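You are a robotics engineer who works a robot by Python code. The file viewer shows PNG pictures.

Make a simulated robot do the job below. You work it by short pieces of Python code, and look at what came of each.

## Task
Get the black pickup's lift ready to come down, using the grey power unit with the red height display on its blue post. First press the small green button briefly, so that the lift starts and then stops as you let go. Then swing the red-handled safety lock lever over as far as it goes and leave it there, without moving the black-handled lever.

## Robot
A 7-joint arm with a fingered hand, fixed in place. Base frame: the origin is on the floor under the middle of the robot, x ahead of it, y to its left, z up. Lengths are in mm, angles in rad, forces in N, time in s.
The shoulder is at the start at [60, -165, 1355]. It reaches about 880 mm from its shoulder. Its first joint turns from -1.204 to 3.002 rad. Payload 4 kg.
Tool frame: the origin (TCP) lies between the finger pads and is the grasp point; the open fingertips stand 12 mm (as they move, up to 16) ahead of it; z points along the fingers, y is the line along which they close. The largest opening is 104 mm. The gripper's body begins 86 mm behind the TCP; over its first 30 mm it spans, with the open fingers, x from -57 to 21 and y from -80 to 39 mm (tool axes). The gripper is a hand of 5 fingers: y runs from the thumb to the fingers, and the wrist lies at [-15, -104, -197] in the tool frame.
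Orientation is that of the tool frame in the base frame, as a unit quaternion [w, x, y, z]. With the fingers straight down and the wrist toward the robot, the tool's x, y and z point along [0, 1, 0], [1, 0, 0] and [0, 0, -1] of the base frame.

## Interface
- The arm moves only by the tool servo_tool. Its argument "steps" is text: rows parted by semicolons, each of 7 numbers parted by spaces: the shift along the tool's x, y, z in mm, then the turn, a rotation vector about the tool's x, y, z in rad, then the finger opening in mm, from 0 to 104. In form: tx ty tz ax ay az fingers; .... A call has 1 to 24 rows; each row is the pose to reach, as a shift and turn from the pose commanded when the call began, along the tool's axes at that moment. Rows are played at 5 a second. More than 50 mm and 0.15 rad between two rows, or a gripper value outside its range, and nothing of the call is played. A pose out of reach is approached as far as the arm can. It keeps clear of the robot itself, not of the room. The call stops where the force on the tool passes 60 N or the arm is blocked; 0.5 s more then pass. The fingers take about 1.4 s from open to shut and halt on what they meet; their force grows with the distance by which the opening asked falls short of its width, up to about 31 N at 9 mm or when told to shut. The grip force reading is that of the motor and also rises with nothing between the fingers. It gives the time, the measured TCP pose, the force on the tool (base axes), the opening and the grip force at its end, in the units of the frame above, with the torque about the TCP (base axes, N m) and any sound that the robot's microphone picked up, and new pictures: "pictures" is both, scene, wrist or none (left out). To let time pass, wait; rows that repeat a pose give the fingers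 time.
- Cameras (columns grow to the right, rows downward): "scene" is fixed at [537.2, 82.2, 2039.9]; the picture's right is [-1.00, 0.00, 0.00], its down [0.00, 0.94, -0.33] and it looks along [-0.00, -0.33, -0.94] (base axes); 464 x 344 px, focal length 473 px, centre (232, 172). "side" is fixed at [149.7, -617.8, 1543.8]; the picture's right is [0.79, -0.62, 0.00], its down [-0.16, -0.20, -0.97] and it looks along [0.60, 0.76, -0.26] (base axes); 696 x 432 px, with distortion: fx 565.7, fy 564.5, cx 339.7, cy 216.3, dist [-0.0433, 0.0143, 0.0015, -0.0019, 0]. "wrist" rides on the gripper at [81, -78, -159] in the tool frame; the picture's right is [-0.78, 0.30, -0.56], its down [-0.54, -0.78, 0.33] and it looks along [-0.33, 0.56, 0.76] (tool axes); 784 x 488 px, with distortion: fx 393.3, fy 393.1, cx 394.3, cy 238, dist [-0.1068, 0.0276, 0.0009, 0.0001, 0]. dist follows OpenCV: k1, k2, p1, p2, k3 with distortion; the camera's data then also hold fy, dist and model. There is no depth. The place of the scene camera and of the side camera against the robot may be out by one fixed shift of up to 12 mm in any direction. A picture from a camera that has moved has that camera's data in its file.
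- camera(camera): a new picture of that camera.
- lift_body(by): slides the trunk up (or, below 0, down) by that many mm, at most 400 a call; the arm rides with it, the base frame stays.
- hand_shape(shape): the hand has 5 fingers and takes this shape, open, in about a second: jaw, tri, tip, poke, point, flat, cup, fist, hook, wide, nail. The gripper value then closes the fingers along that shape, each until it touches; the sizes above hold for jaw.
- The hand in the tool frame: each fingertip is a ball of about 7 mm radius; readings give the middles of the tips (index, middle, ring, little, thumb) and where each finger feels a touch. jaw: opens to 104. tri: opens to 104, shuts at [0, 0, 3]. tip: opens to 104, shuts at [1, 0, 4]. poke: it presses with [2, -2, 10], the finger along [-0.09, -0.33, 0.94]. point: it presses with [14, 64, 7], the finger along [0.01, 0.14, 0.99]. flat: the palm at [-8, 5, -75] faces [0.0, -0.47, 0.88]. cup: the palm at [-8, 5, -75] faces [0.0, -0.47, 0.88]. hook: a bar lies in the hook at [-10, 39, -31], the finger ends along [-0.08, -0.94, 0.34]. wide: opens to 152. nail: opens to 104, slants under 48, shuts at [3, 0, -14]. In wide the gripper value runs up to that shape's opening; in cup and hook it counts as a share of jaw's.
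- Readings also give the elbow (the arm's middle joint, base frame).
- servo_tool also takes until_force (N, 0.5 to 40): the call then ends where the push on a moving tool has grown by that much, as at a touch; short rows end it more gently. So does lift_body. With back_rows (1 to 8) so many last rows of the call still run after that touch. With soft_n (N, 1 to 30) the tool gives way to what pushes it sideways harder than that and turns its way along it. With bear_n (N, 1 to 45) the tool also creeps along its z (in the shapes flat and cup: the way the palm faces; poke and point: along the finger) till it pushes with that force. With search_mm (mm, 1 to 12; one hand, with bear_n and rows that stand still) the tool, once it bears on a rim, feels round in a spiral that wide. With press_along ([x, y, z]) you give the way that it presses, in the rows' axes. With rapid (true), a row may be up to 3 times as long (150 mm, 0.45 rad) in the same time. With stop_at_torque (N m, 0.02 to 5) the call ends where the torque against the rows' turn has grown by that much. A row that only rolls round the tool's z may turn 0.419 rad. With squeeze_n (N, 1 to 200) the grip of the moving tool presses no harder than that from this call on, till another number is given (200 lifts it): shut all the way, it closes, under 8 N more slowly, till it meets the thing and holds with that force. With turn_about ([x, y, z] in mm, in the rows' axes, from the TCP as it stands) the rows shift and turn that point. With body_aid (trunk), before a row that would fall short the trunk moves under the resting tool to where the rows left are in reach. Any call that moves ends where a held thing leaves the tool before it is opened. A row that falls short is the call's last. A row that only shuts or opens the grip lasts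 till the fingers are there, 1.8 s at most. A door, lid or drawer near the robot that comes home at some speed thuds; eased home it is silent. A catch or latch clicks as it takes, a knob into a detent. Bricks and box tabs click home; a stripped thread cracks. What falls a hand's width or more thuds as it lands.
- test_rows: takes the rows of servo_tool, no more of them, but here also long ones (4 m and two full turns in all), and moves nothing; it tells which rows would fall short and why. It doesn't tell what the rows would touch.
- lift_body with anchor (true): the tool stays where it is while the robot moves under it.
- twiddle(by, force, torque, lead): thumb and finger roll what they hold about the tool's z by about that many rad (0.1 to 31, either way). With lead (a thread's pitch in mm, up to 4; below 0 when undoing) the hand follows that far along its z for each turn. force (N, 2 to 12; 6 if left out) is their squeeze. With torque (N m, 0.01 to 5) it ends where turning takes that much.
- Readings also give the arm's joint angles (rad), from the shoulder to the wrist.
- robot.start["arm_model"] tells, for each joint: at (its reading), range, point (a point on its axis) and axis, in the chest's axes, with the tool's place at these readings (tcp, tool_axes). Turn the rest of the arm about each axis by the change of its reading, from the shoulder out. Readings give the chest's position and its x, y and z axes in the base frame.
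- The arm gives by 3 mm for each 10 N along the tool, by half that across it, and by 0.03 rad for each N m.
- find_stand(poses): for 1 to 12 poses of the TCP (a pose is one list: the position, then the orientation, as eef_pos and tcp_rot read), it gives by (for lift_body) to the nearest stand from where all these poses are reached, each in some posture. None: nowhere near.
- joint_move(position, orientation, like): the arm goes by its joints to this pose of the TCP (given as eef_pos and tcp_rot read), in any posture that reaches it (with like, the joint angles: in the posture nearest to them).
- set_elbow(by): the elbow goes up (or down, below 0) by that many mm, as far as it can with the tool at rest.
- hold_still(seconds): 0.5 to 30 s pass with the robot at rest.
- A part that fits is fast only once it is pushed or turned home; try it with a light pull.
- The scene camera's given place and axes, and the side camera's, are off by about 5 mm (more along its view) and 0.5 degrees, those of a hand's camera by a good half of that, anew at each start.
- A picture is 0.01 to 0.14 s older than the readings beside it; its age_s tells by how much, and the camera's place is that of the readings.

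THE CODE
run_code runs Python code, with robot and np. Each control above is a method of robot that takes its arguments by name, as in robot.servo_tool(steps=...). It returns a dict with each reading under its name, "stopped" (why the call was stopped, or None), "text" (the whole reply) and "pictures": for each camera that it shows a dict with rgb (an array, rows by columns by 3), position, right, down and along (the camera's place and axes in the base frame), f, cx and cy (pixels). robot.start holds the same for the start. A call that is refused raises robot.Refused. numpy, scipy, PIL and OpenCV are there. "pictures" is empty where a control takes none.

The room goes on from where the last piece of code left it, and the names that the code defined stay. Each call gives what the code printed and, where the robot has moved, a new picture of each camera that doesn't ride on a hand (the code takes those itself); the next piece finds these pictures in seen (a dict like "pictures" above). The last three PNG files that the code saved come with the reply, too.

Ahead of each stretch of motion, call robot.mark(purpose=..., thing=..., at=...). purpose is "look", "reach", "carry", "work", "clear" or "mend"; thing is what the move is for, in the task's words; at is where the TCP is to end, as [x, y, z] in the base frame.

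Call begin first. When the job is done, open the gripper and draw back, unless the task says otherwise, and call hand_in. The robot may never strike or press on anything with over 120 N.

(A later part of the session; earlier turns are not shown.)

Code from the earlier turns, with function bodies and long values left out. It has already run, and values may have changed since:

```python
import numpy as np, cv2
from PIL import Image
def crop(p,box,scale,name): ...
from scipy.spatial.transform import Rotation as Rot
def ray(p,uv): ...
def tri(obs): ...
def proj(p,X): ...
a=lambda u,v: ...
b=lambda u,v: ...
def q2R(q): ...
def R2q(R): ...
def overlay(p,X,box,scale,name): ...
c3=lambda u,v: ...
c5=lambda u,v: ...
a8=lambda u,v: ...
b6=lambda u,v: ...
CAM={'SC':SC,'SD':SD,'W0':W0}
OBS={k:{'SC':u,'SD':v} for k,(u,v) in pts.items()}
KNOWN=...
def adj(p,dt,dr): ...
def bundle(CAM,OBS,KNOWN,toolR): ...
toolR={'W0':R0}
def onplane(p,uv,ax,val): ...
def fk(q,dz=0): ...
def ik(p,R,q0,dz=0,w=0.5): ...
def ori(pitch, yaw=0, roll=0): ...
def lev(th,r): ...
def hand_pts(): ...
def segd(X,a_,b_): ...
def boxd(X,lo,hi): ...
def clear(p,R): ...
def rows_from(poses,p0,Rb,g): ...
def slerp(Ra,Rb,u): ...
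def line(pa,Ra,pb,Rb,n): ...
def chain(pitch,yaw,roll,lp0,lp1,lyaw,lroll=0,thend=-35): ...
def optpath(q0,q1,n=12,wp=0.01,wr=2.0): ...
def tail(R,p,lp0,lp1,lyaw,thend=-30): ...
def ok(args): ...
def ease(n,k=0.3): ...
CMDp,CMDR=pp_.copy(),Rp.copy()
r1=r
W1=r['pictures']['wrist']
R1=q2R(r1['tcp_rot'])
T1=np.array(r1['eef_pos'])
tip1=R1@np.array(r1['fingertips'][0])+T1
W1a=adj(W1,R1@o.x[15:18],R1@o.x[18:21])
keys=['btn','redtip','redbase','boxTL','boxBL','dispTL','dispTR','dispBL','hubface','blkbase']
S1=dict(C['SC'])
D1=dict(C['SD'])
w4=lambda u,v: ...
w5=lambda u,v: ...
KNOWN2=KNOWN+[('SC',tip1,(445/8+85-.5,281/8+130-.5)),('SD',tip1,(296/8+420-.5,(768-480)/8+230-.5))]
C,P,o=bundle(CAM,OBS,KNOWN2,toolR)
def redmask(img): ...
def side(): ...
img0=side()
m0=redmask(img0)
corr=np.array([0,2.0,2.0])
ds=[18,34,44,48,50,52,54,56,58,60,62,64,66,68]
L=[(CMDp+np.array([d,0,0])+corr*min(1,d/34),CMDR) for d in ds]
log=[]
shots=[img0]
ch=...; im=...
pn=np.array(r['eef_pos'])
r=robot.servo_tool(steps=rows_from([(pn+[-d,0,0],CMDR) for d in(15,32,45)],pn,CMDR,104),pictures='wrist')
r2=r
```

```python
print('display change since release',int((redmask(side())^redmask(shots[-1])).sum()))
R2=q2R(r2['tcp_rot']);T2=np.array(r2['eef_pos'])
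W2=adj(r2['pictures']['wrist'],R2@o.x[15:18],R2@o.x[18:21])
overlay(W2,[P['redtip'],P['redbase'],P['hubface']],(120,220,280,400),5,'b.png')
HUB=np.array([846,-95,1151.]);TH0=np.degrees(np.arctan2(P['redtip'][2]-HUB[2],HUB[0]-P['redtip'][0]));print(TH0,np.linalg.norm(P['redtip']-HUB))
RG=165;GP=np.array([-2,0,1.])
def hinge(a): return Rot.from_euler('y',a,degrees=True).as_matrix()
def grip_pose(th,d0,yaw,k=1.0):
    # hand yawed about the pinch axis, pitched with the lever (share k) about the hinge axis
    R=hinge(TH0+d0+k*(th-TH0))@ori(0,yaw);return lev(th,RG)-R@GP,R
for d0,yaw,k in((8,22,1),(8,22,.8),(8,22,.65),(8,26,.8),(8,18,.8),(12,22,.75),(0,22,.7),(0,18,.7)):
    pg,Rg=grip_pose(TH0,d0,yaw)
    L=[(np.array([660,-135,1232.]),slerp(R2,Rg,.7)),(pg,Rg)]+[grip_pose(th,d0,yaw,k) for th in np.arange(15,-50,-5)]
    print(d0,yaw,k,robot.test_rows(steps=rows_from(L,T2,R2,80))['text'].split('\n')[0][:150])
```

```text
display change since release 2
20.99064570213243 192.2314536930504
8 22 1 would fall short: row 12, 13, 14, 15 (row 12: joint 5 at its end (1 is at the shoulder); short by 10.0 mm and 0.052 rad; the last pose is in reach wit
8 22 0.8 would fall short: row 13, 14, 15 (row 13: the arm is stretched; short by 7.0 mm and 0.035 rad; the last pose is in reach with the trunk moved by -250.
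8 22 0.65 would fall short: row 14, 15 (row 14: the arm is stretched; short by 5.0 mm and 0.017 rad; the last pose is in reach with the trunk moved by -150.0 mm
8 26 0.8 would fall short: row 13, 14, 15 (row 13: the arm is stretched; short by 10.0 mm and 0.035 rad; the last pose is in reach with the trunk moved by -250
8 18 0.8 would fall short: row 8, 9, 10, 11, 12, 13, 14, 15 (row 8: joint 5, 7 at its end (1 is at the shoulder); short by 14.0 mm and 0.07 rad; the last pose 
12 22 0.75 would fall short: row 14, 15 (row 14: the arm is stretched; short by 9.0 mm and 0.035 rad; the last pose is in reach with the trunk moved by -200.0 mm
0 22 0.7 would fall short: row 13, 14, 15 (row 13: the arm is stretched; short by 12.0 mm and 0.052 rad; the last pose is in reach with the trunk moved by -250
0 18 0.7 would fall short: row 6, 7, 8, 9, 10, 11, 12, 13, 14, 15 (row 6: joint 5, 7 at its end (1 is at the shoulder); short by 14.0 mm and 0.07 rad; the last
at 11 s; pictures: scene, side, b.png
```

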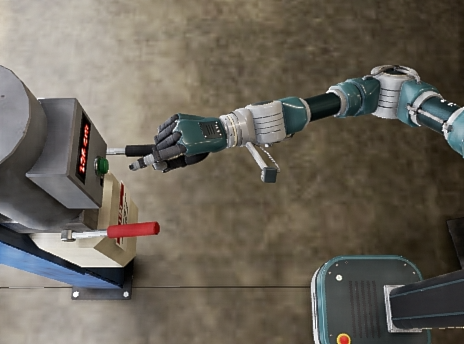

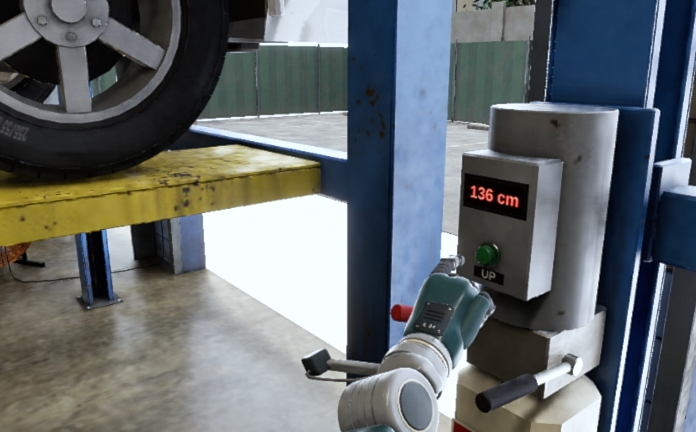

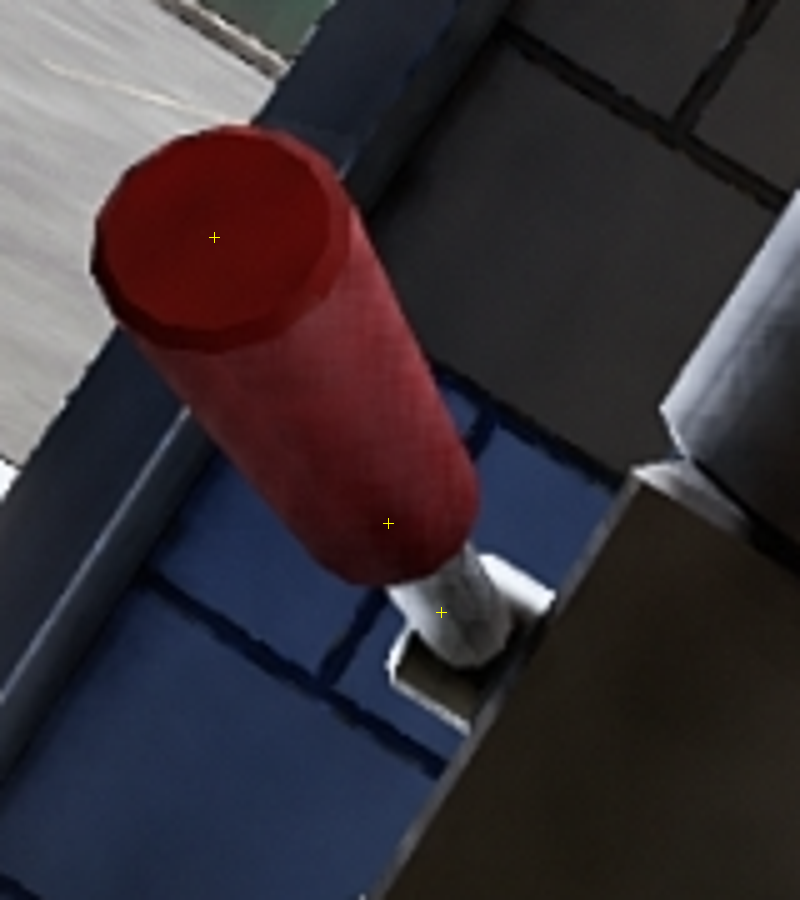

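```python
D0,YAW,KK=10,25,0.7
pg,Rg=grip_pose(TH0,D0,YAW)
def bez(Ps,u):
    Ps=[np.array(k,float) for k in Ps]
    while len(Ps)>1: Ps=[a_+(b_-a_)*u for a_,b_ in zip(Ps,Ps[1:])]
    return Ps[0]
ctrl=[T2,T2+[-22,35,-5],pg+[-42,-14,16],pg]
us=ease(8)
L=[(bez(ctrl,u),slerp(R2,Rg,min(1,u*1.2))) for u in us];G=[104-(104-66)*u for u in us]
def jawpts(g):
    h=g/2+7;X=[]
    for x,z in((6,3),(-11,4),(-28,0),(-45,-19)):
        for u in np.linspace(0,1,5): X.append([x,h+(50-h)*u+6*np.sin(np.pi*u),z+(-75-z)*u])
    for u in np.linspace(0,1,5): X.append([0,-h+(-45+h)*u,2-90*u])
    X+=[[x,y,-100] for x in(-50,-20,15) for y in(-60,0,35)]
    return np.array(X,float)
def clr(p,R,g):
    X=jawpts(g)@R.T+p
    return dict(red=round(segd(X,HUB,P['redtip']).min()-22),blk=round(segd(X,np.array([846,-265,1152.]),P['blktip']).min()-22),box=round(boxd(X,[756,-239,1260],[900,-120,1440]).min()-9),btn=round(np.linalg.norm(X-P['btn'],axis=1).min()-20))
print(clr(T2,R2,104))
for (p_,R_),g in zip(L,G): print(p_.round(0),round(g),clr(p_,R_,g))
tr=robot.test_rows(steps=rows_from(L+[grip_pose(th,D0,YAW,KK) for th in np.arange(15,-40,-5)],T2,R2,70))['text'];print(tr)
assert tr.startswith('every')
robot.mark(purpose='reach',thing='red-handled safety lock lever',at=[float(v) for v in pg.round(0)])
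r=robot.hand_shape(shape='jaw');print(r['text'])
Tn,Rn=np.array(r['eef_pos']),q2R(r['tcp_rot'])
r=robot.servo_tool(steps=rows_from(L,Tn,Rn,G),pictures='wrist',until_force=None) if False else robot.servo_tool(steps=rows_from(L,Tn,Rn,G),pictures='wrist')
print(r['text']);print(pg,np.round(R2q(Rg),3))
r3=r;R3=q2R(r['tcp_rot']);T3=np.array(r['eef_pos'])
W3=adj(r['pictures']['wrist'],R3@o.x[15:18],R3@o.x[18:21])
overlay(W3,[P['redtip'],lev(TH0,RG),P['redbase'],T3],(200,100,620,488),2,'c.png')
```

```text
{'red': 94, 'blk': 42, 'box': 40, 'btn': 24}
[ 670. -195. 1255.] 102 {'red': 88, 'blk': 47, 'box': 43, 'btn': 25}
[ 664. -181. 1252.] 98 {'red': 75, 'blk': 61, 'box': 50, 'btn': 28}
[ 659. -160. 1246.] 91 {'red': 56, 'blk': 82, 'box': 55, 'btn': 34}
[ 658. -139. 1238.] 85 {'red': 39, 'blk': 82, 'box': 56, 'btn': 42}
[ 662. -120. 1229.] 79 {'red': 26, 'blk': 83, 'box': 52, 'btn': 49}
[ 673. -104. 1220.] 72 {'red': 20, 'blk': 81, 'box': 43, 'btn': 51}
[ 684.  -96. 1214.] 68 {'red': 17, 'blk': 79, 'box': 35, 'btn': 49}
[ 690.  -94. 1211.] 66 {'red': 16, 'blk': 77, 'box': 32, 'btn': 47}
every row is in reach
fingertips at the last pose, as now bent (base frame): [[693.0, -80.0, 1117.0], [661.0, -126.0, 1042.0], [663.0, -142.0, 1040.0], [665.0, -154.0, 1039.0], [671.0, -88.0, 1082.0]]
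clock: 12.1
eef_pos: [673.4, -200.8, 1256.4]
tcp_rot: [0.309, 0.483, 0.692, 0.439]
ft_force: [0.0, 0.7, 0.2]
moment: [0.03, -0.01, -0.01]
gripper_width: 94.0
grip_force: 0.2
shape: jaw
fingertips: [[5.9, 57.7, 3.1], [-11.3, 55.5, 3.8], [-27.2, 55.2, 0.9], [-43.7, 44.6, -13.3], [0.9, -57.4, 2.3]]
joint angles: [0.468, 0.803, -0.356, 1.819, -2.82, 0.175, -2.557]
elbow: [185.0, -406.6, 1147.8]
trunk travel left (down, up): [-849.0, 61.0]
chest position: [2.2, -4.4, 1354.7]
chest axes: [[1.0, 0.0, -0.0022], [0.0, 1.0, 0.0031], [0.0022, -0.0031, 1.0]]
clock: 14.4
eef_pos: [688.2, -94.2, 1211.7]
tcp_rot: [0.206, 0.527, 0.674, 0.474]
ft_force: [0.0, 0.4, 0.7]
moment: [-0.02, 0.0, 0.0]
gripper_width: 65.6
grip_force: 0.1
shape: jaw
fingertips: [[7.1, 39.5, 3.6], [-10.7, 40.0, 3.8], [-26.7, 40.0, -0.1], [-43.4, 42.8, -12.4], [0.4, -40.5, 2.9]]
joint angles: [0.459, 0.445, -0.349, 1.773, -2.852, 0.325, -2.628]
elbow: [212.7, -304.6, 1086.6]
joints allow a turn about the tool's z of: [0.349, -1.745]
trunk travel left (down, up): [-849.0, 61.0]
chest position: [3.5, -3.5, 1353.6]
chest axes: [[1.0, 0.0, -0.0024], [0.0, 1.0, 0.0023], [0.0024, -0.0023, 1.0]]
[ 690.448  -93.61  1211.007] [0.207 0.525 0.676 0.473]
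at 14 s; pictures: scene, side, c.png
```

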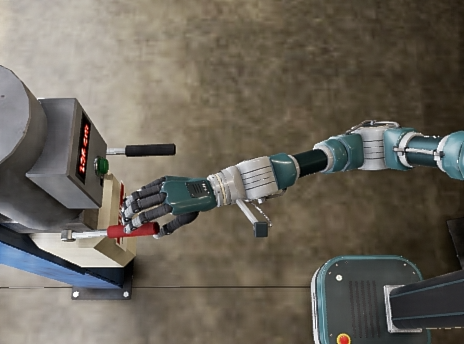

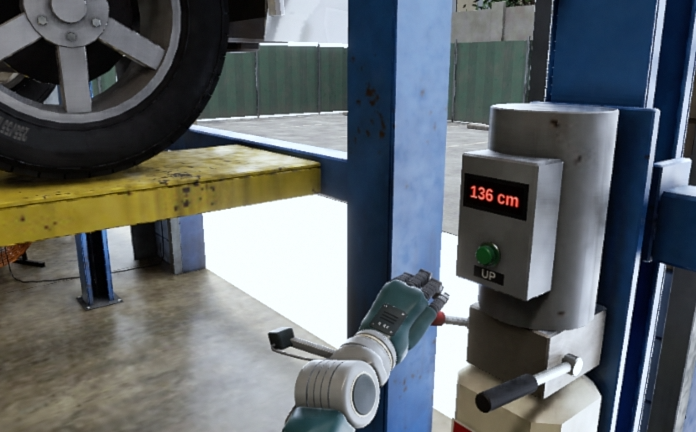

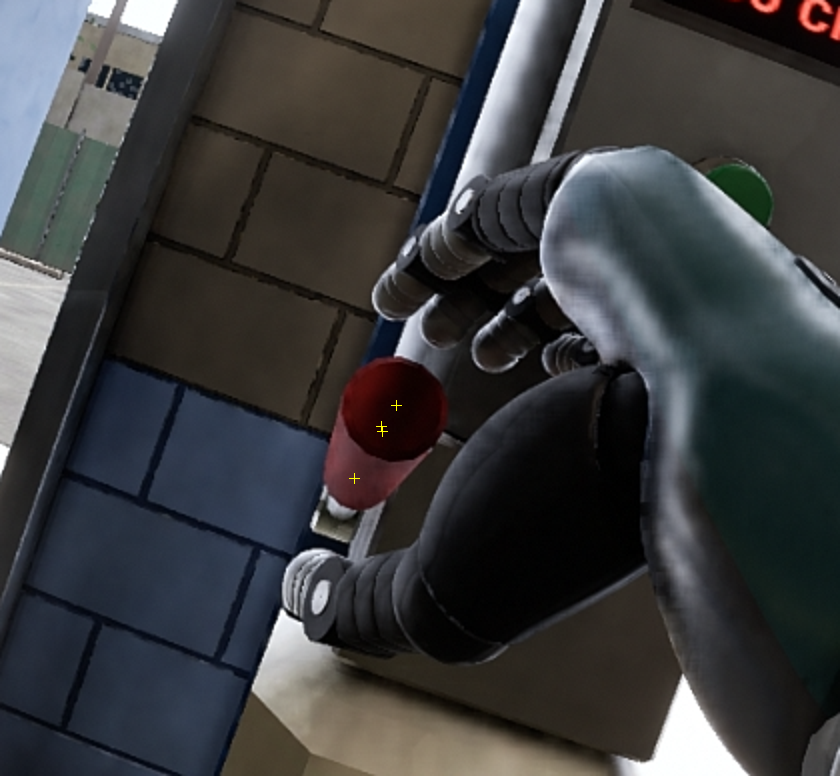

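```python
r=robot.servo_tool(steps='0 0 0 0 0 0 0',pictures='wrist');print(r['text'])
r4=r;R4=q2R(r['tcp_rot']);T4=np.array(r['eef_pos'])
W4=adj(r['pictures']['wrist'],R4@o.x[15:18],R4@o.x[18:21])
overlay(W4,[P['redtip'],P['redbase']],(280,170,540,420),3,'c.png')
L=[grip_pose(th,D0,YAW,KK) for th in np.arange(18,-40,-3)]
print(robot.test_rows(steps=rows_from(L,pg,Rg,0))['text'])
```

```text
clock: 17.1
eef_pos: [688.5, -94.1, 1210.8]
tcp_rot: [0.207, 0.525, 0.675, 0.476]
ft_force: [-1.6, 2.1, -0.4]
mean force: [-0.11, 0.39, 0.19]
moment: [0.02, -0.15, -0.01]
gripper_width: 11.7
grip_force: 31.0
shape: jaw
fingertips: [[4.5, 13.5, 5.2], [-10.8, 16.3, 4.0], [-26.3, 6.5, -0.1], [-42.8, 9.2, -12.1], [-0.6, -15.8, 3.5]]
touch: [[3.1, 10.0, 3.6], [-10.6, 12.9, 7.0], -, -, [0.8, -12.5, 2.1]]
joint angles: [0.457, 0.445, -0.347, 1.772, -2.854, 0.318, -2.63]
elbow: [211.4, -304.3, 1084.0]
joints allow a turn about the tool's z of: [0.349, -1.745]
trunk travel left (down, up): [-849.0, 61.0]
chest position: [3.1, -3.0, 1353.6]
chest axes: [[1.0, 0.0003, -0.0021], [-0.0003, 1.0, 0.0019], [0.0021, -0.0019, 1.0]]
would fall short: row 20 (row 20: joint 5 at its end (1 is at the shoulder); short by 6.0 mm and 0.017 rad; the last pose is in reach with the trunk moved by -100.0 mm; with body_aid the robot looks for a place from which the rows are in reach)
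fingertips at the last pose, as now bent (base frame): [[714.0, -86.0, 1061.0], [720.0, -101.0, 1064.0], [725.0, -117.0, 1056.0], [720.0, -136.0, 1057.0], [721.0, -92.0, 1031.0]]
at 17 s; pictures: scene, side, c.png
```

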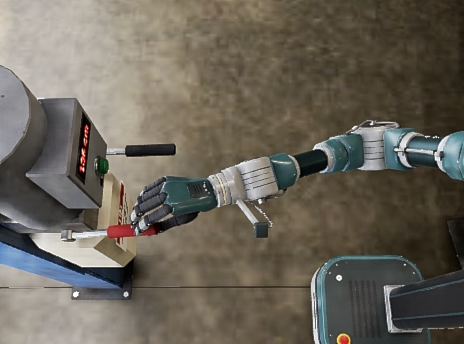

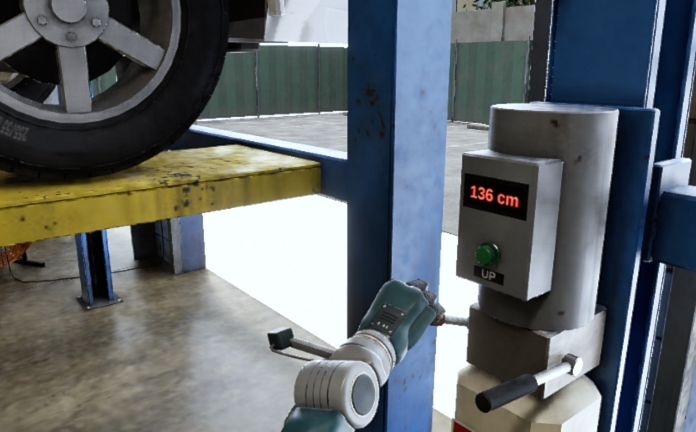

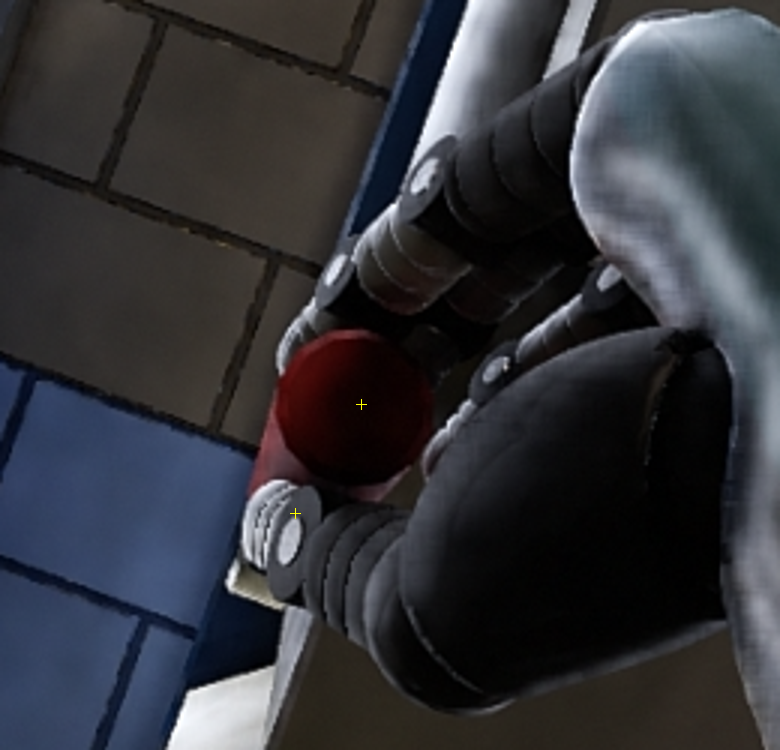

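```python
def ang(r):
    R=q2R(r['tcp_rot']);X=np.array(r['eef_pos'])+R@GP-HUB
    return round(float(np.degrees(np.arctan2(X[2],-X[0]))),1),round(float(np.hypot(X[0],X[2])),1)
ths=[20,18.5]+list(np.arange(16,-37,-3))
L=[grip_pose(th,D0,YAW,KK) for th in ths]
robot.mark(purpose='work',thing='red-handled safety lock lever',at=[float(v) for v in L[-1][0].round(0)])
r=robot.servo_tool(steps=rows_from(L,pg,Rg,0),until_force=16,pictures='wrist');print(r['text']);print(ang(r))
r5=r;Image.fromarray(r['pictures']['wrist']['rgb']).save('c.png')
```

```text
clock: 24.2
eef_pos: [700.8, -91.8, 1063.1]
tcp_rot: [0.436, 0.323, 0.554, 0.632]
ft_force: [-10.2, 0.7, 7.0]
moment: [-0.13, -1.32, -0.09]
gripper_width: 13.7
grip_force: 30.8
shape: jaw
fingertips: [[6.5, 12.0, 4.3], [-11.8, 20.4, 3.6], [-26.3, 6.5, -0.1], [-42.8, 9.2, -12.1], [-1.0, -16.1, 1.7]]
touch: [[3.9, 9.3, 3.3], [-11.1, 17.7, 10.7], -, -, [-2.0, -11.6, -0.1]]
joint angles: [0.67, 0.154, -0.571, 0.456, -2.887, -1.384, -2.906]
elbow: [283.1, -208.6, 1099.0]
joints allow a turn about the tool's z of: [1.571, -0.175]
trunk travel left (down, up): [-849.0, 61.0]
chest position: [-1.2, -1.6, 1353.6]
chest axes: [[1.0, 0.0001, 0.0011], [-0.0001, 1.0, 0.0016], [-0.0011, -0.0016, 1.0]]
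(-31.4, 168.1)
at 24 s; pictures: scene, side, c.png
```

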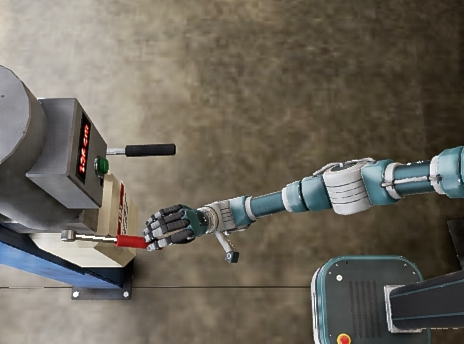

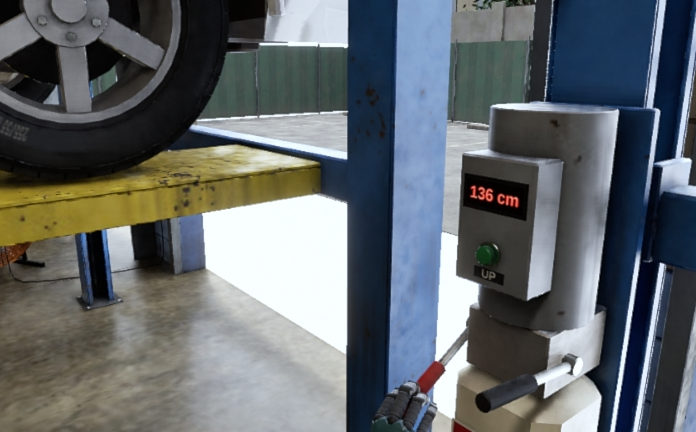

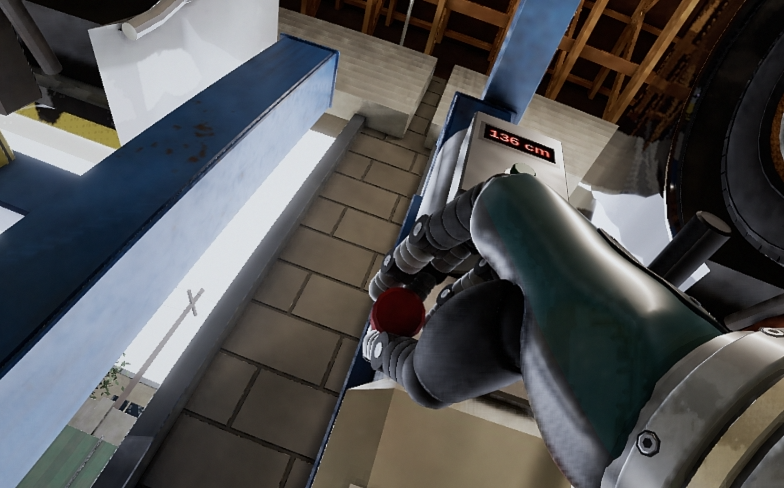

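```python
def cam_now(name,key):
    p=dict(C[key]);p['rgb']=robot.camera(camera=name)['pictures'][name]['rgb'];return p
def leverfig(ths,name,key,box,scale,fn):
    p=cam_now(name,key)
    overlay(p,[lev(t,r_) for t in ths for r_ in(0,50,90,140,192)],box,scale,fn);return p
D5=leverfig([-26,-30,-34],'side','SD',(385,310,495,420),8,'a.png')
S5=leverfig([-30],'scene','SC',(50,200,190,280),7,'b.png')
L=[grip_pose(th,D0,YAW,KK) for th in(-37,-39,-41,-43,-45)]
pc,Rc=grip_pose(-35,D0,YAW,KK)
print(robot.test_rows(steps=rows_from(L,pc,Rc,0))['text'])
print(pc,np.degrees(Rot.from_matrix(q2R(r5['tcp_rot'])@Rc.T).as_rotvec()))
```

```text
would fall short: row 2, 3, 4, 5 (row 2: joint 5 at its end (1 is at the shoulder); short by 6.0 mm and 0.017 rad; the last pose is in reach with the trunk moved by -150.0 mm; with body_aid the robot looks for a place from which the rows are in reach)
fingertips at the last pose, as now bent (base frame): [[724.0, -84.0, 1045.0], [729.0, -102.0, 1055.0], [736.0, -117.0, 1043.0], [731.0, -136.0, 1044.0], [733.0, -92.0, 1019.0]]
[ 709.106  -93.61  1056.11 ] [ 0.426 -2.929 -0.205]
at 24 s; pictures: scene, side, a.png, b.png
```

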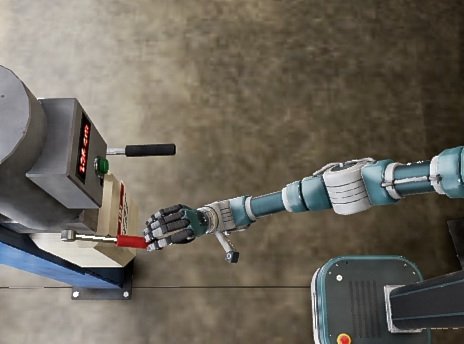

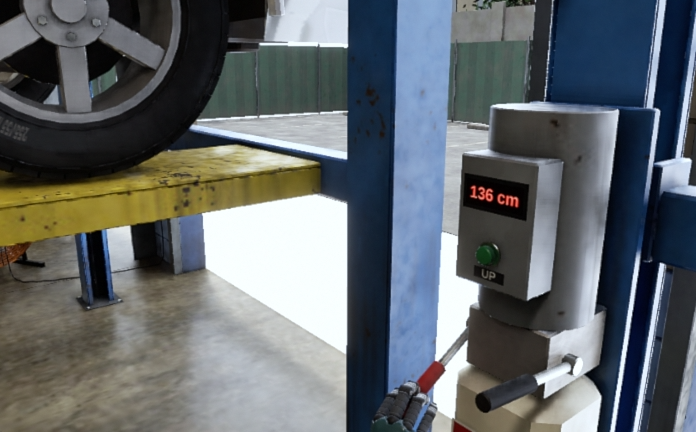

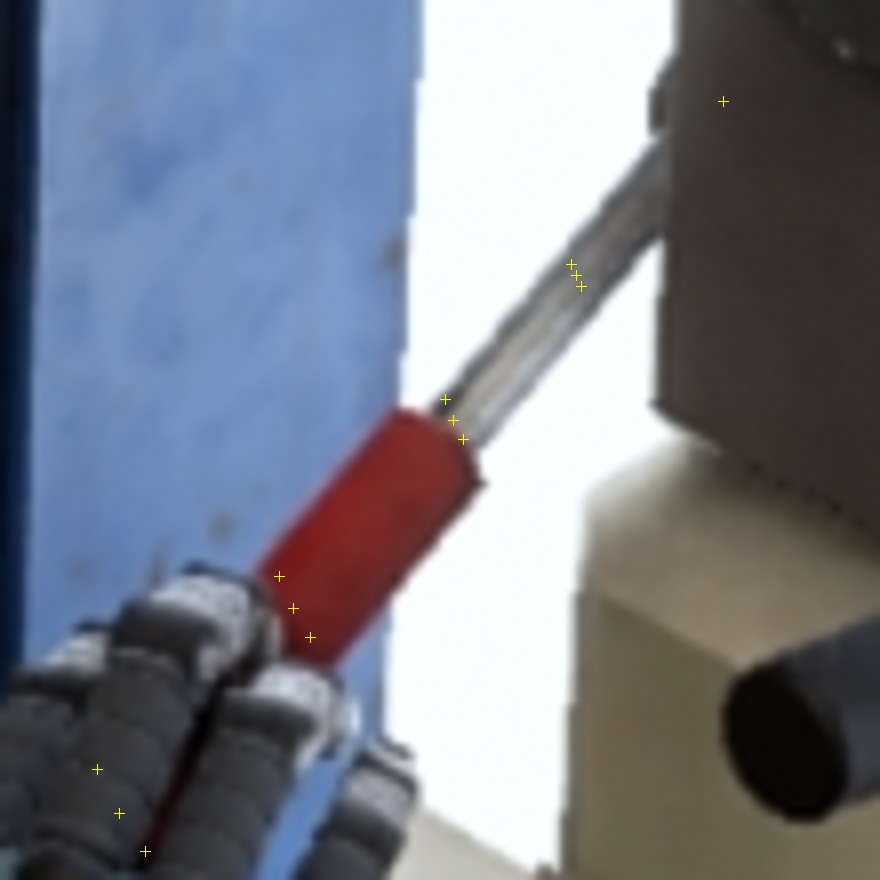

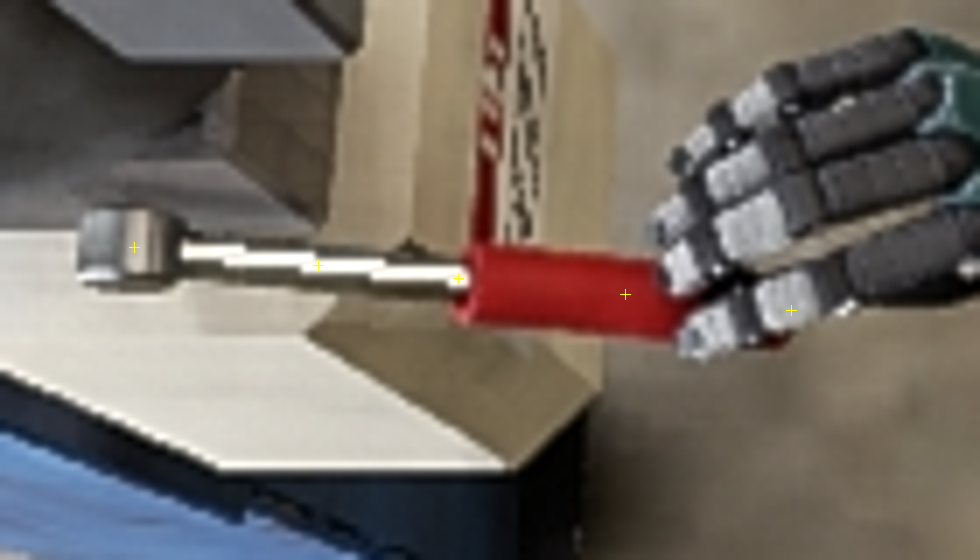

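```python
for kk in(0,0.5,1.0):
    L=[]
    for th in np.arange(-36,-50,-1.):
        R=hinge(kk*(-35-th))@Rc;L.append((lev(th,RG)-R@GP,R))
    print(kk,robot.test_rows(steps=rows_from(L,pc,Rc,0))['text'].split('\n')[0])
```

```text
0 would fall short: row 5, 6, 7, 8, 9, 10, 11, 12, 13, 14 (row 5: the arm is stretched; short by 4.0 mm and 0.0 rad; the last pose is in reach with the trunk moved by -150.0 mm; with body_aid the robot looks for a place from which the rows are in reach)
0.5 would fall short: row 13, 14 (row 13: joint 4 at its end (1 is at the shoulder); short by 5.0 mm and 0.0 rad; the last pose is in reach with the trunk moved by -100.0 mm; with body_aid the robot looks for a place from which the rows are in reach)
1.0 every row is in reach
at 24 s; pictures: scene, side
```

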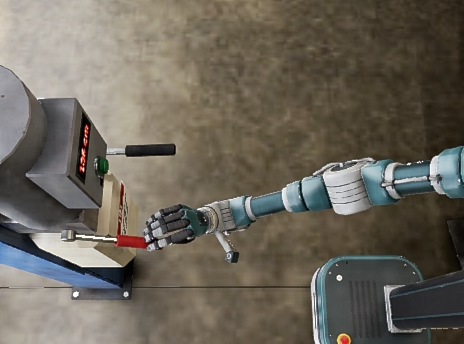

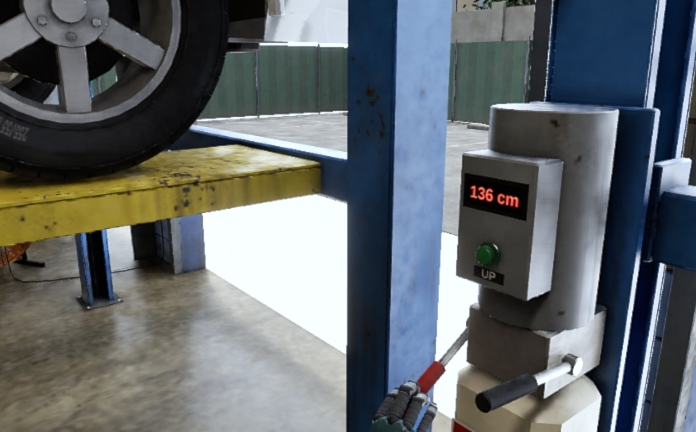

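```python
def pose2(th):
    R=hinge(0.5*(-35-th))@Rc;return lev(th,RG)-R@GP,R
L=[pose2(th) for th in np.arange(-36,-45.5,-1.)]
robot.mark(purpose='work',thing='red-handled safety lock lever',at=[float(v) for v in L[-1][0].round(0)])
r=robot.servo_tool(steps=rows_from(L,pc,Rc,0),until_force=9,pictures='wrist');print(r['text']);print(ang(r))
r6=r;Image.fromarray(r['pictures']['wrist']['rgb']).save('c.png')
D6=leverfig([-26,-30,-34,-38],'side','SD',(385,310,495,420),8,'a.png')
```

```text
clock: 26.4
eef_pos: [704.5, -91.0, 1057.6]
tcp_rot: [0.437, 0.316, 0.552, 0.636]
ft_force: [-6.9, -0.2, 1.1]
moment: [0.21, -1.15, -0.11]
gripper_width: 15.0
grip_force: 31.3
shape: jaw
fingertips: [[5.7, 12.7, 3.4], [-13.7, 20.8, 2.8], [-26.3, 6.5, -0.1], [-42.8, 9.2, -12.1], [-3.8, -16.3, 1.8]]
touch: [[3.2, 10.1, 3.9], [-13.4, 19.2, 10.7], -, -, [-2.8, -11.7, -2.1]]
joint angles: [0.761, 0.129, -0.82, 0.276, -2.655, -1.504, -2.915]
elbow: [303.3, -193.4, 1119.5]
joints allow a turn about the tool's z of: [1.745, -0.175]
trunk travel left (down, up): [-849.0, 61.0]
chest position: [0.9, -2.5, 1353.8]
chest axes: [[1.0, 0.0004, -0.0005], [-0.0004, 1.0, 0.0018], [0.0005, -0.0018, 1.0]]
stopped in row 8: the force on the tool changed by as much as was asked; the commanded pose now lies on the row's line, as far along as the tool got
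(-33.7, 167.9)
at 26 s; pictures: scene, side, c.png, a.png
```

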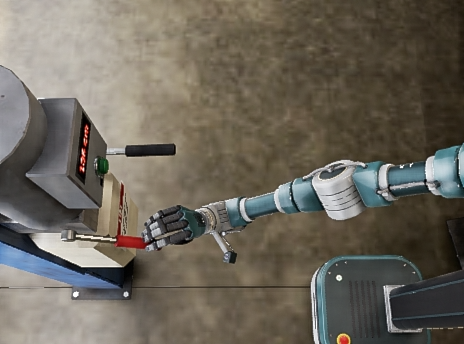

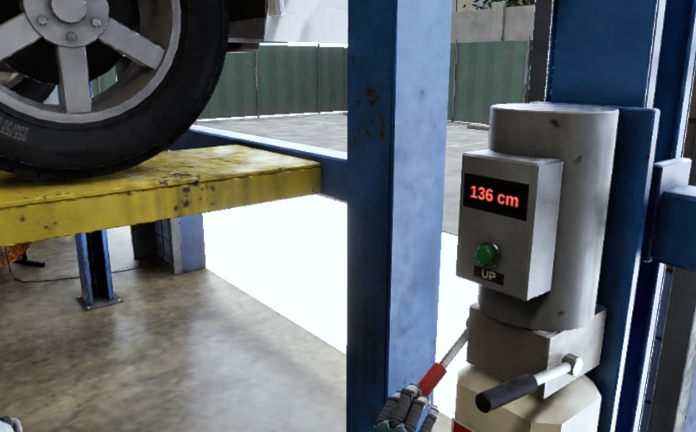

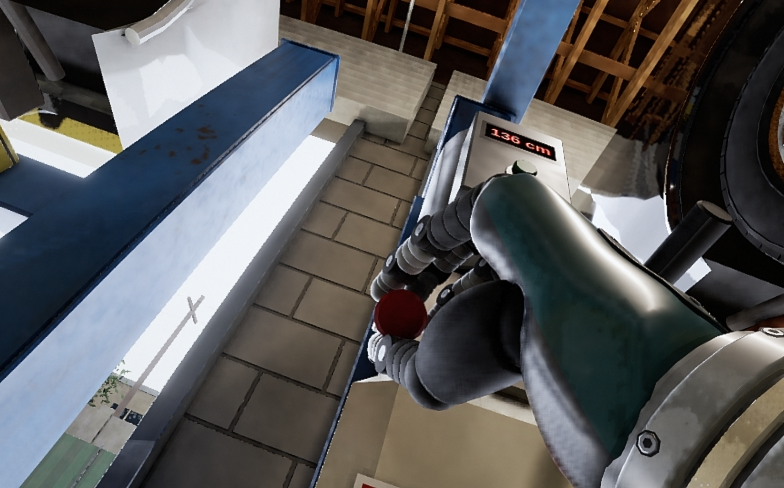

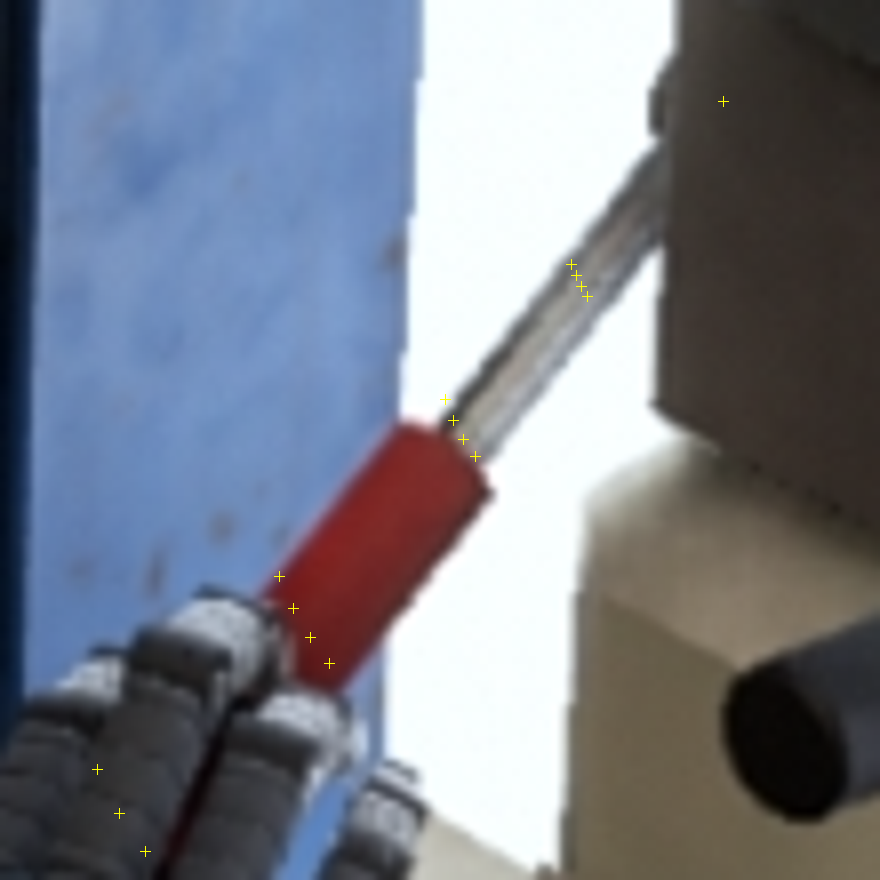

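```python
def hinge_torque(r):
    X=(np.array(r['eef_pos'])-HUB)/1000;F=-np.array(r['ft_force']);M=-np.array(r['moment'])
    return round(float(-(np.cross(X,F)+M)[1]),2)   # >0: pushes the lever down
print('hinge torque before',hinge_torque(r5),hinge_torque(r6))
T6,R6=np.array(r6['eef_pos']),q2R(r6['tcp_rot'])
def pose3(d):
    R=hinge(0.8*d)@R6;return HUB+hinge(-d)@(T6-HUB),R
L=[pose3(d) for d in np.arange(1.5,13,1.0)]
st=rows_from(L,T6,R6,36)
tr=robot.test_rows(steps=st)['text'];print(tr)
if tr.startswith('every'):
    robot.mark(purpose='work',thing='red-handled safety lock lever',at=[float(v) for v in L[6][0].round(0)])
    r=robot.servo_tool(steps=st,until_force=8,pictures='wrist');print(r['text']);print(ang(r),hinge_torque(r))
    r7=r;Image.fromarray(r['pictures']['wrist']['rgb']).save('c.png')
    D7=leverfig([-26,-30,-34,-38],'side','SD',(385,310,495,420),8,'a.png')
```

```text
hinge torque before 0.59 -0.35
every row is in reach
fingertips at the last pose, as now bent (base frame): [[733.0, -85.0, 1035.0], [740.0, -103.0, 1044.0], [743.0, -116.0, 1030.0], [739.0, -136.0, 1032.0], [735.0, -95.0, 1007.0]]
clock: 27.5
eef_pos: [710.0, -91.2, 1050.9]
tcp_rot: [0.429, 0.326, 0.558, 0.631]
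ft_force: [0.8, -0.2, -0.1]
moment: [0.02, 0.0, 0.0]
gripper_width: 40.0
grip_force: 0.1
shape: jaw
fingertips: [[5.1, 26.3, 2.9], [-11.9, 32.3, 4.0], [-26.8, 20.4, -0.4], [-43.8, 24.2, -12.3], [-2.1, -25.7, 3.3]]
joint angles: [0.749, 0.141, -0.822, 0.309, -2.649, -1.464, -2.915]
elbow: [300.5, -197.3, 1113.6]
joints allow a turn about the tool's z of: [1.745, -0.175]
trunk travel left (down, up): [-849.0, 61.0]
chest position: [3.8, -2.4, 1353.7]
chest axes: [[1.0, 0.0003, -0.0033], [-0.0003, 1.0, 0.0019], [0.0033, -0.0019, 1.0]]
stopped in row 3: the force on the tool changed by as much as was asked; the commanded pose now lies on the row's line, as far along as the tool got
(-36.6, 167.3) -0.09
at 28 s; pictures: scene, side, c.png, a.png
```

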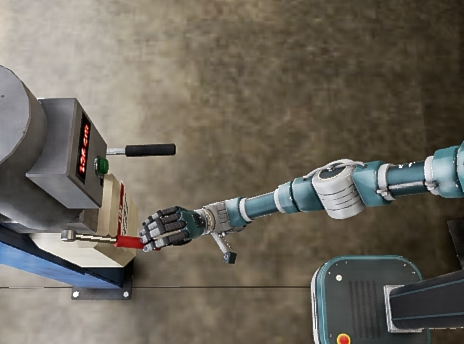

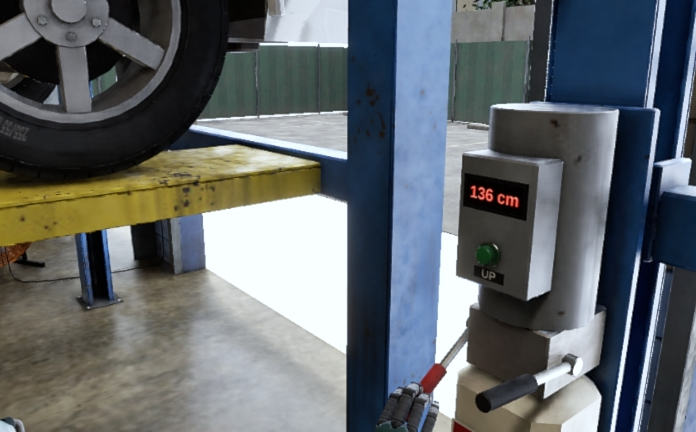

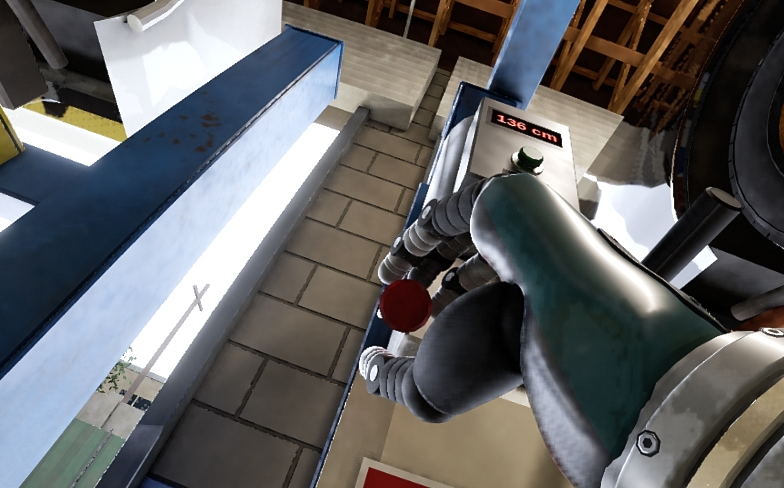

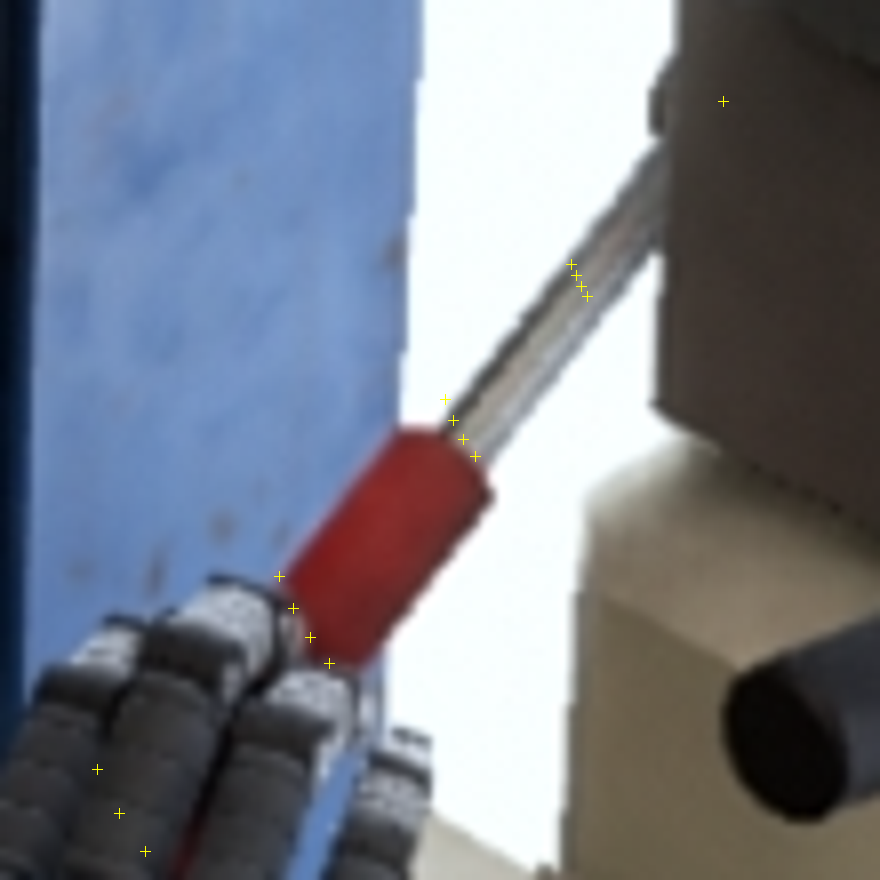

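```python
T7,R7=np.array(r7['eef_pos']),q2R(r7['tcp_rot'])
def pose4(d):
    R=hinge(0.8*d)@R7;return HUB+hinge(-d)@(T7-HUB),R
L=[pose4(d) for d in np.arange(1.2,14.5,1.2)]
st=rows_from(L,T7,R7,36)
tr=robot.test_rows(steps=st)['text'];print(tr)
if tr.startswith('every'):
    robot.mark(purpose='work',thing='red-handled safety lock lever',at=[float(v) for v in L[6][0].round(0)])
    r=robot.servo_tool(steps=st,until_force=10,pictures='wrist');print(r['text']);print(ang(r),hinge_torque(r))
    r8=r;Image.fromarray(r['pictures']['wrist']['rgb']).save('c.png')
    D8=leverfig([-26,-30,-34,-38],'side','SD',(385,310,495,420),8,'a.png')
```

```text
every row is in reach
fingertips at the last pose, as now bent (base frame): [[737.0, -86.0, 1048.0], [745.0, -101.0, 1054.0], [748.0, -116.0, 1043.0], [744.0, -135.0, 1047.0], [739.0, -92.0, 996.0]]
clock: 28.9
eef_pos: [709.4, -92.3, 1050.7]
tcp_rot: [0.42, 0.336, 0.564, 0.627]
ft_force: [-6.0, -1.9, 7.1]
moment: [-0.01, -0.23, -0.07]
gripper_width: 35.8
grip_force: 0.0
shape: jaw
fingertips: [[7.6, 24.8, 4.1], [-10.4, 29.0, 4.9], [-27.0, 24.7, 0.6], [-42.1, 26.8, -12.1], [0.0, -26.0, 3.4]]
touch: [-, [-11.2, 26.2, 9.0], -, -, -]
joint angles: [0.74, 0.155, -0.824, 0.344, -2.641, -1.421, -2.909]
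elbow: [301.6, -201.9, 1113.3]
joints allow a turn about the tool's z of: [1.745, -0.175]
trunk travel left (down, up): [-849.0, 61.0]
chest position: [0.2, -3.2, 1353.8]
chest axes: [[1.0, 0.0, -0.0003], [0.0, 1.0, 0.002], [0.0003, -0.002, 1.0]]
stopped in row 4: the force on the tool changed by as much as was asked; the commanded pose now lies on the row's line, as far along as the tool got
(-36.6, 167.9) 1.34
at 29 s; pictures: scene, side, c.png, a.png
```

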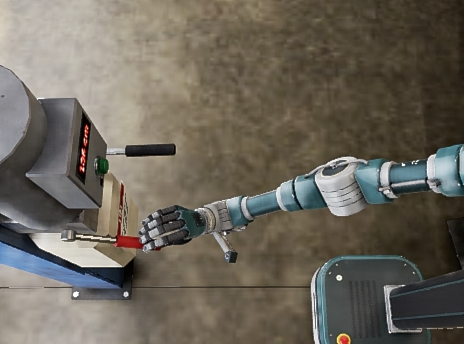

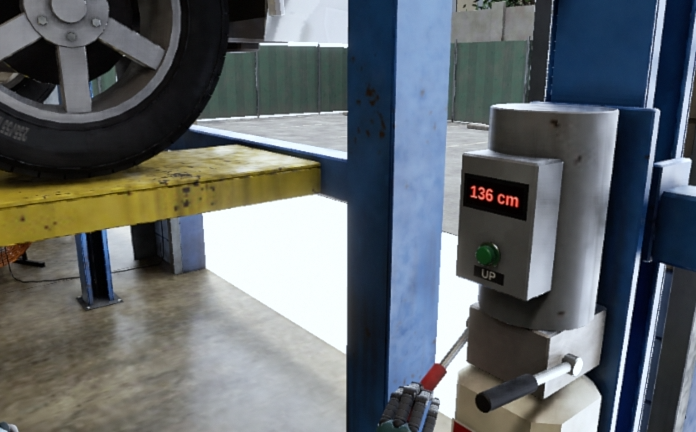

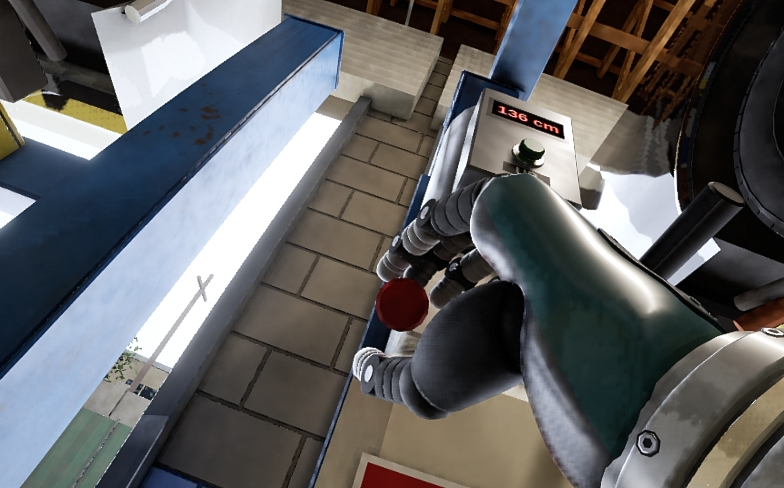

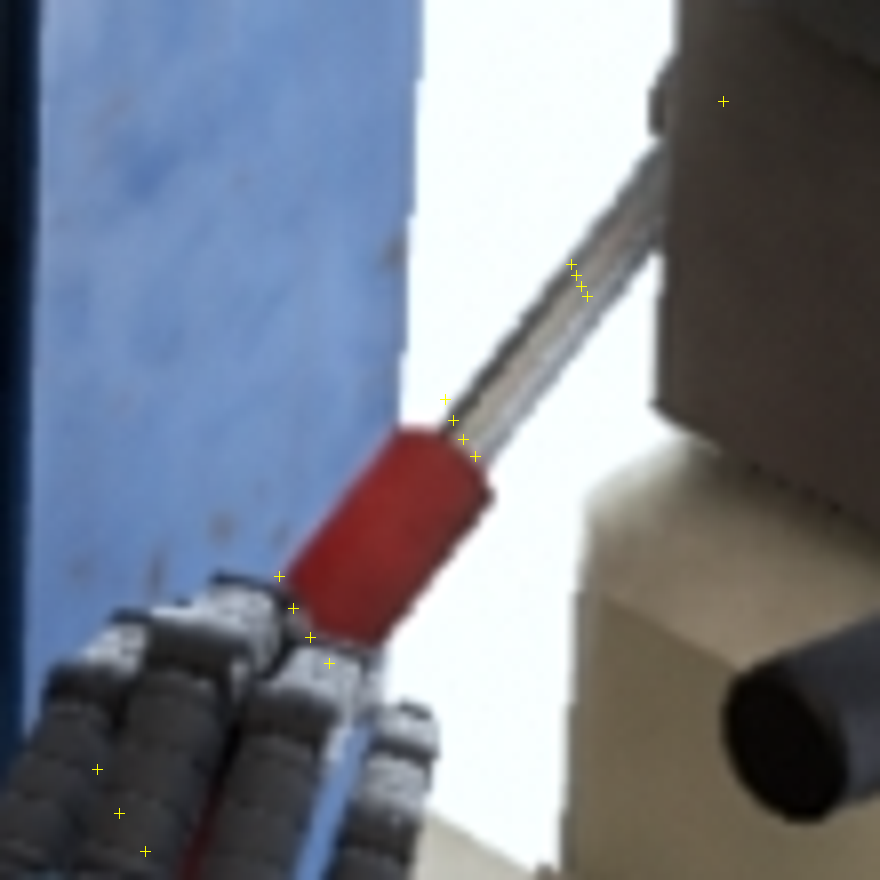

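```python
T8,R8=np.array(r8['eef_pos']),q2R(r8['tcp_rot'])
ds=[(-5,2),(-14,1),(-32,-3),(-60,-6),(-92,-5),(-120,0),(-140,5),(-150,8)]
L=[(T8+np.array([dx,0,dz]),R8) for dx,dz in ds];G=[54,70,84,98,104,104,104,104]
st=rows_from(L,T8,R8,G)
tr=robot.test_rows(steps=st)['text'];print(tr)
if tr.startswith('every'):
    robot.mark(purpose='clear',thing='red-handled safety lock lever',at=[float(v) for v in L[-1][0].round(0)])
    r=robot.servo_tool(steps=st,pictures='wrist');print(r['text'])
    r9=r;Image.fromarray(r['pictures']['wrist']['rgb']).save('c.png')
    D9=leverfig([-26,-30,-34,-38],'side','SD',(385,310,495,420),8,'a.png')
    S9=cam_now('scene','SC')
    overlay(S9,[P['blktip'],P['blkbase'],lev(-35,192),lev(-35,90)],(50,120,200,270),6,'b.png')
```

```text
would fall short: row 7, 8 (row 7: joint 5, 7 at its end (1 is at the shoulder); short by 11.0 mm and 0.017 rad; another posture of the arm reaches the last pose; with body_aid the robot looks for a place from which the rows are in reach)
fingertips at the last pose, as now bent (base frame): [[558.0, -83.0, 1084.0], [566.0, -99.0, 1089.0], [569.0, -116.0, 1085.0], [565.0, -134.0, 1086.0], [567.0, -90.0, 1033.0]]
at 29 s; pictures: scene, side
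```

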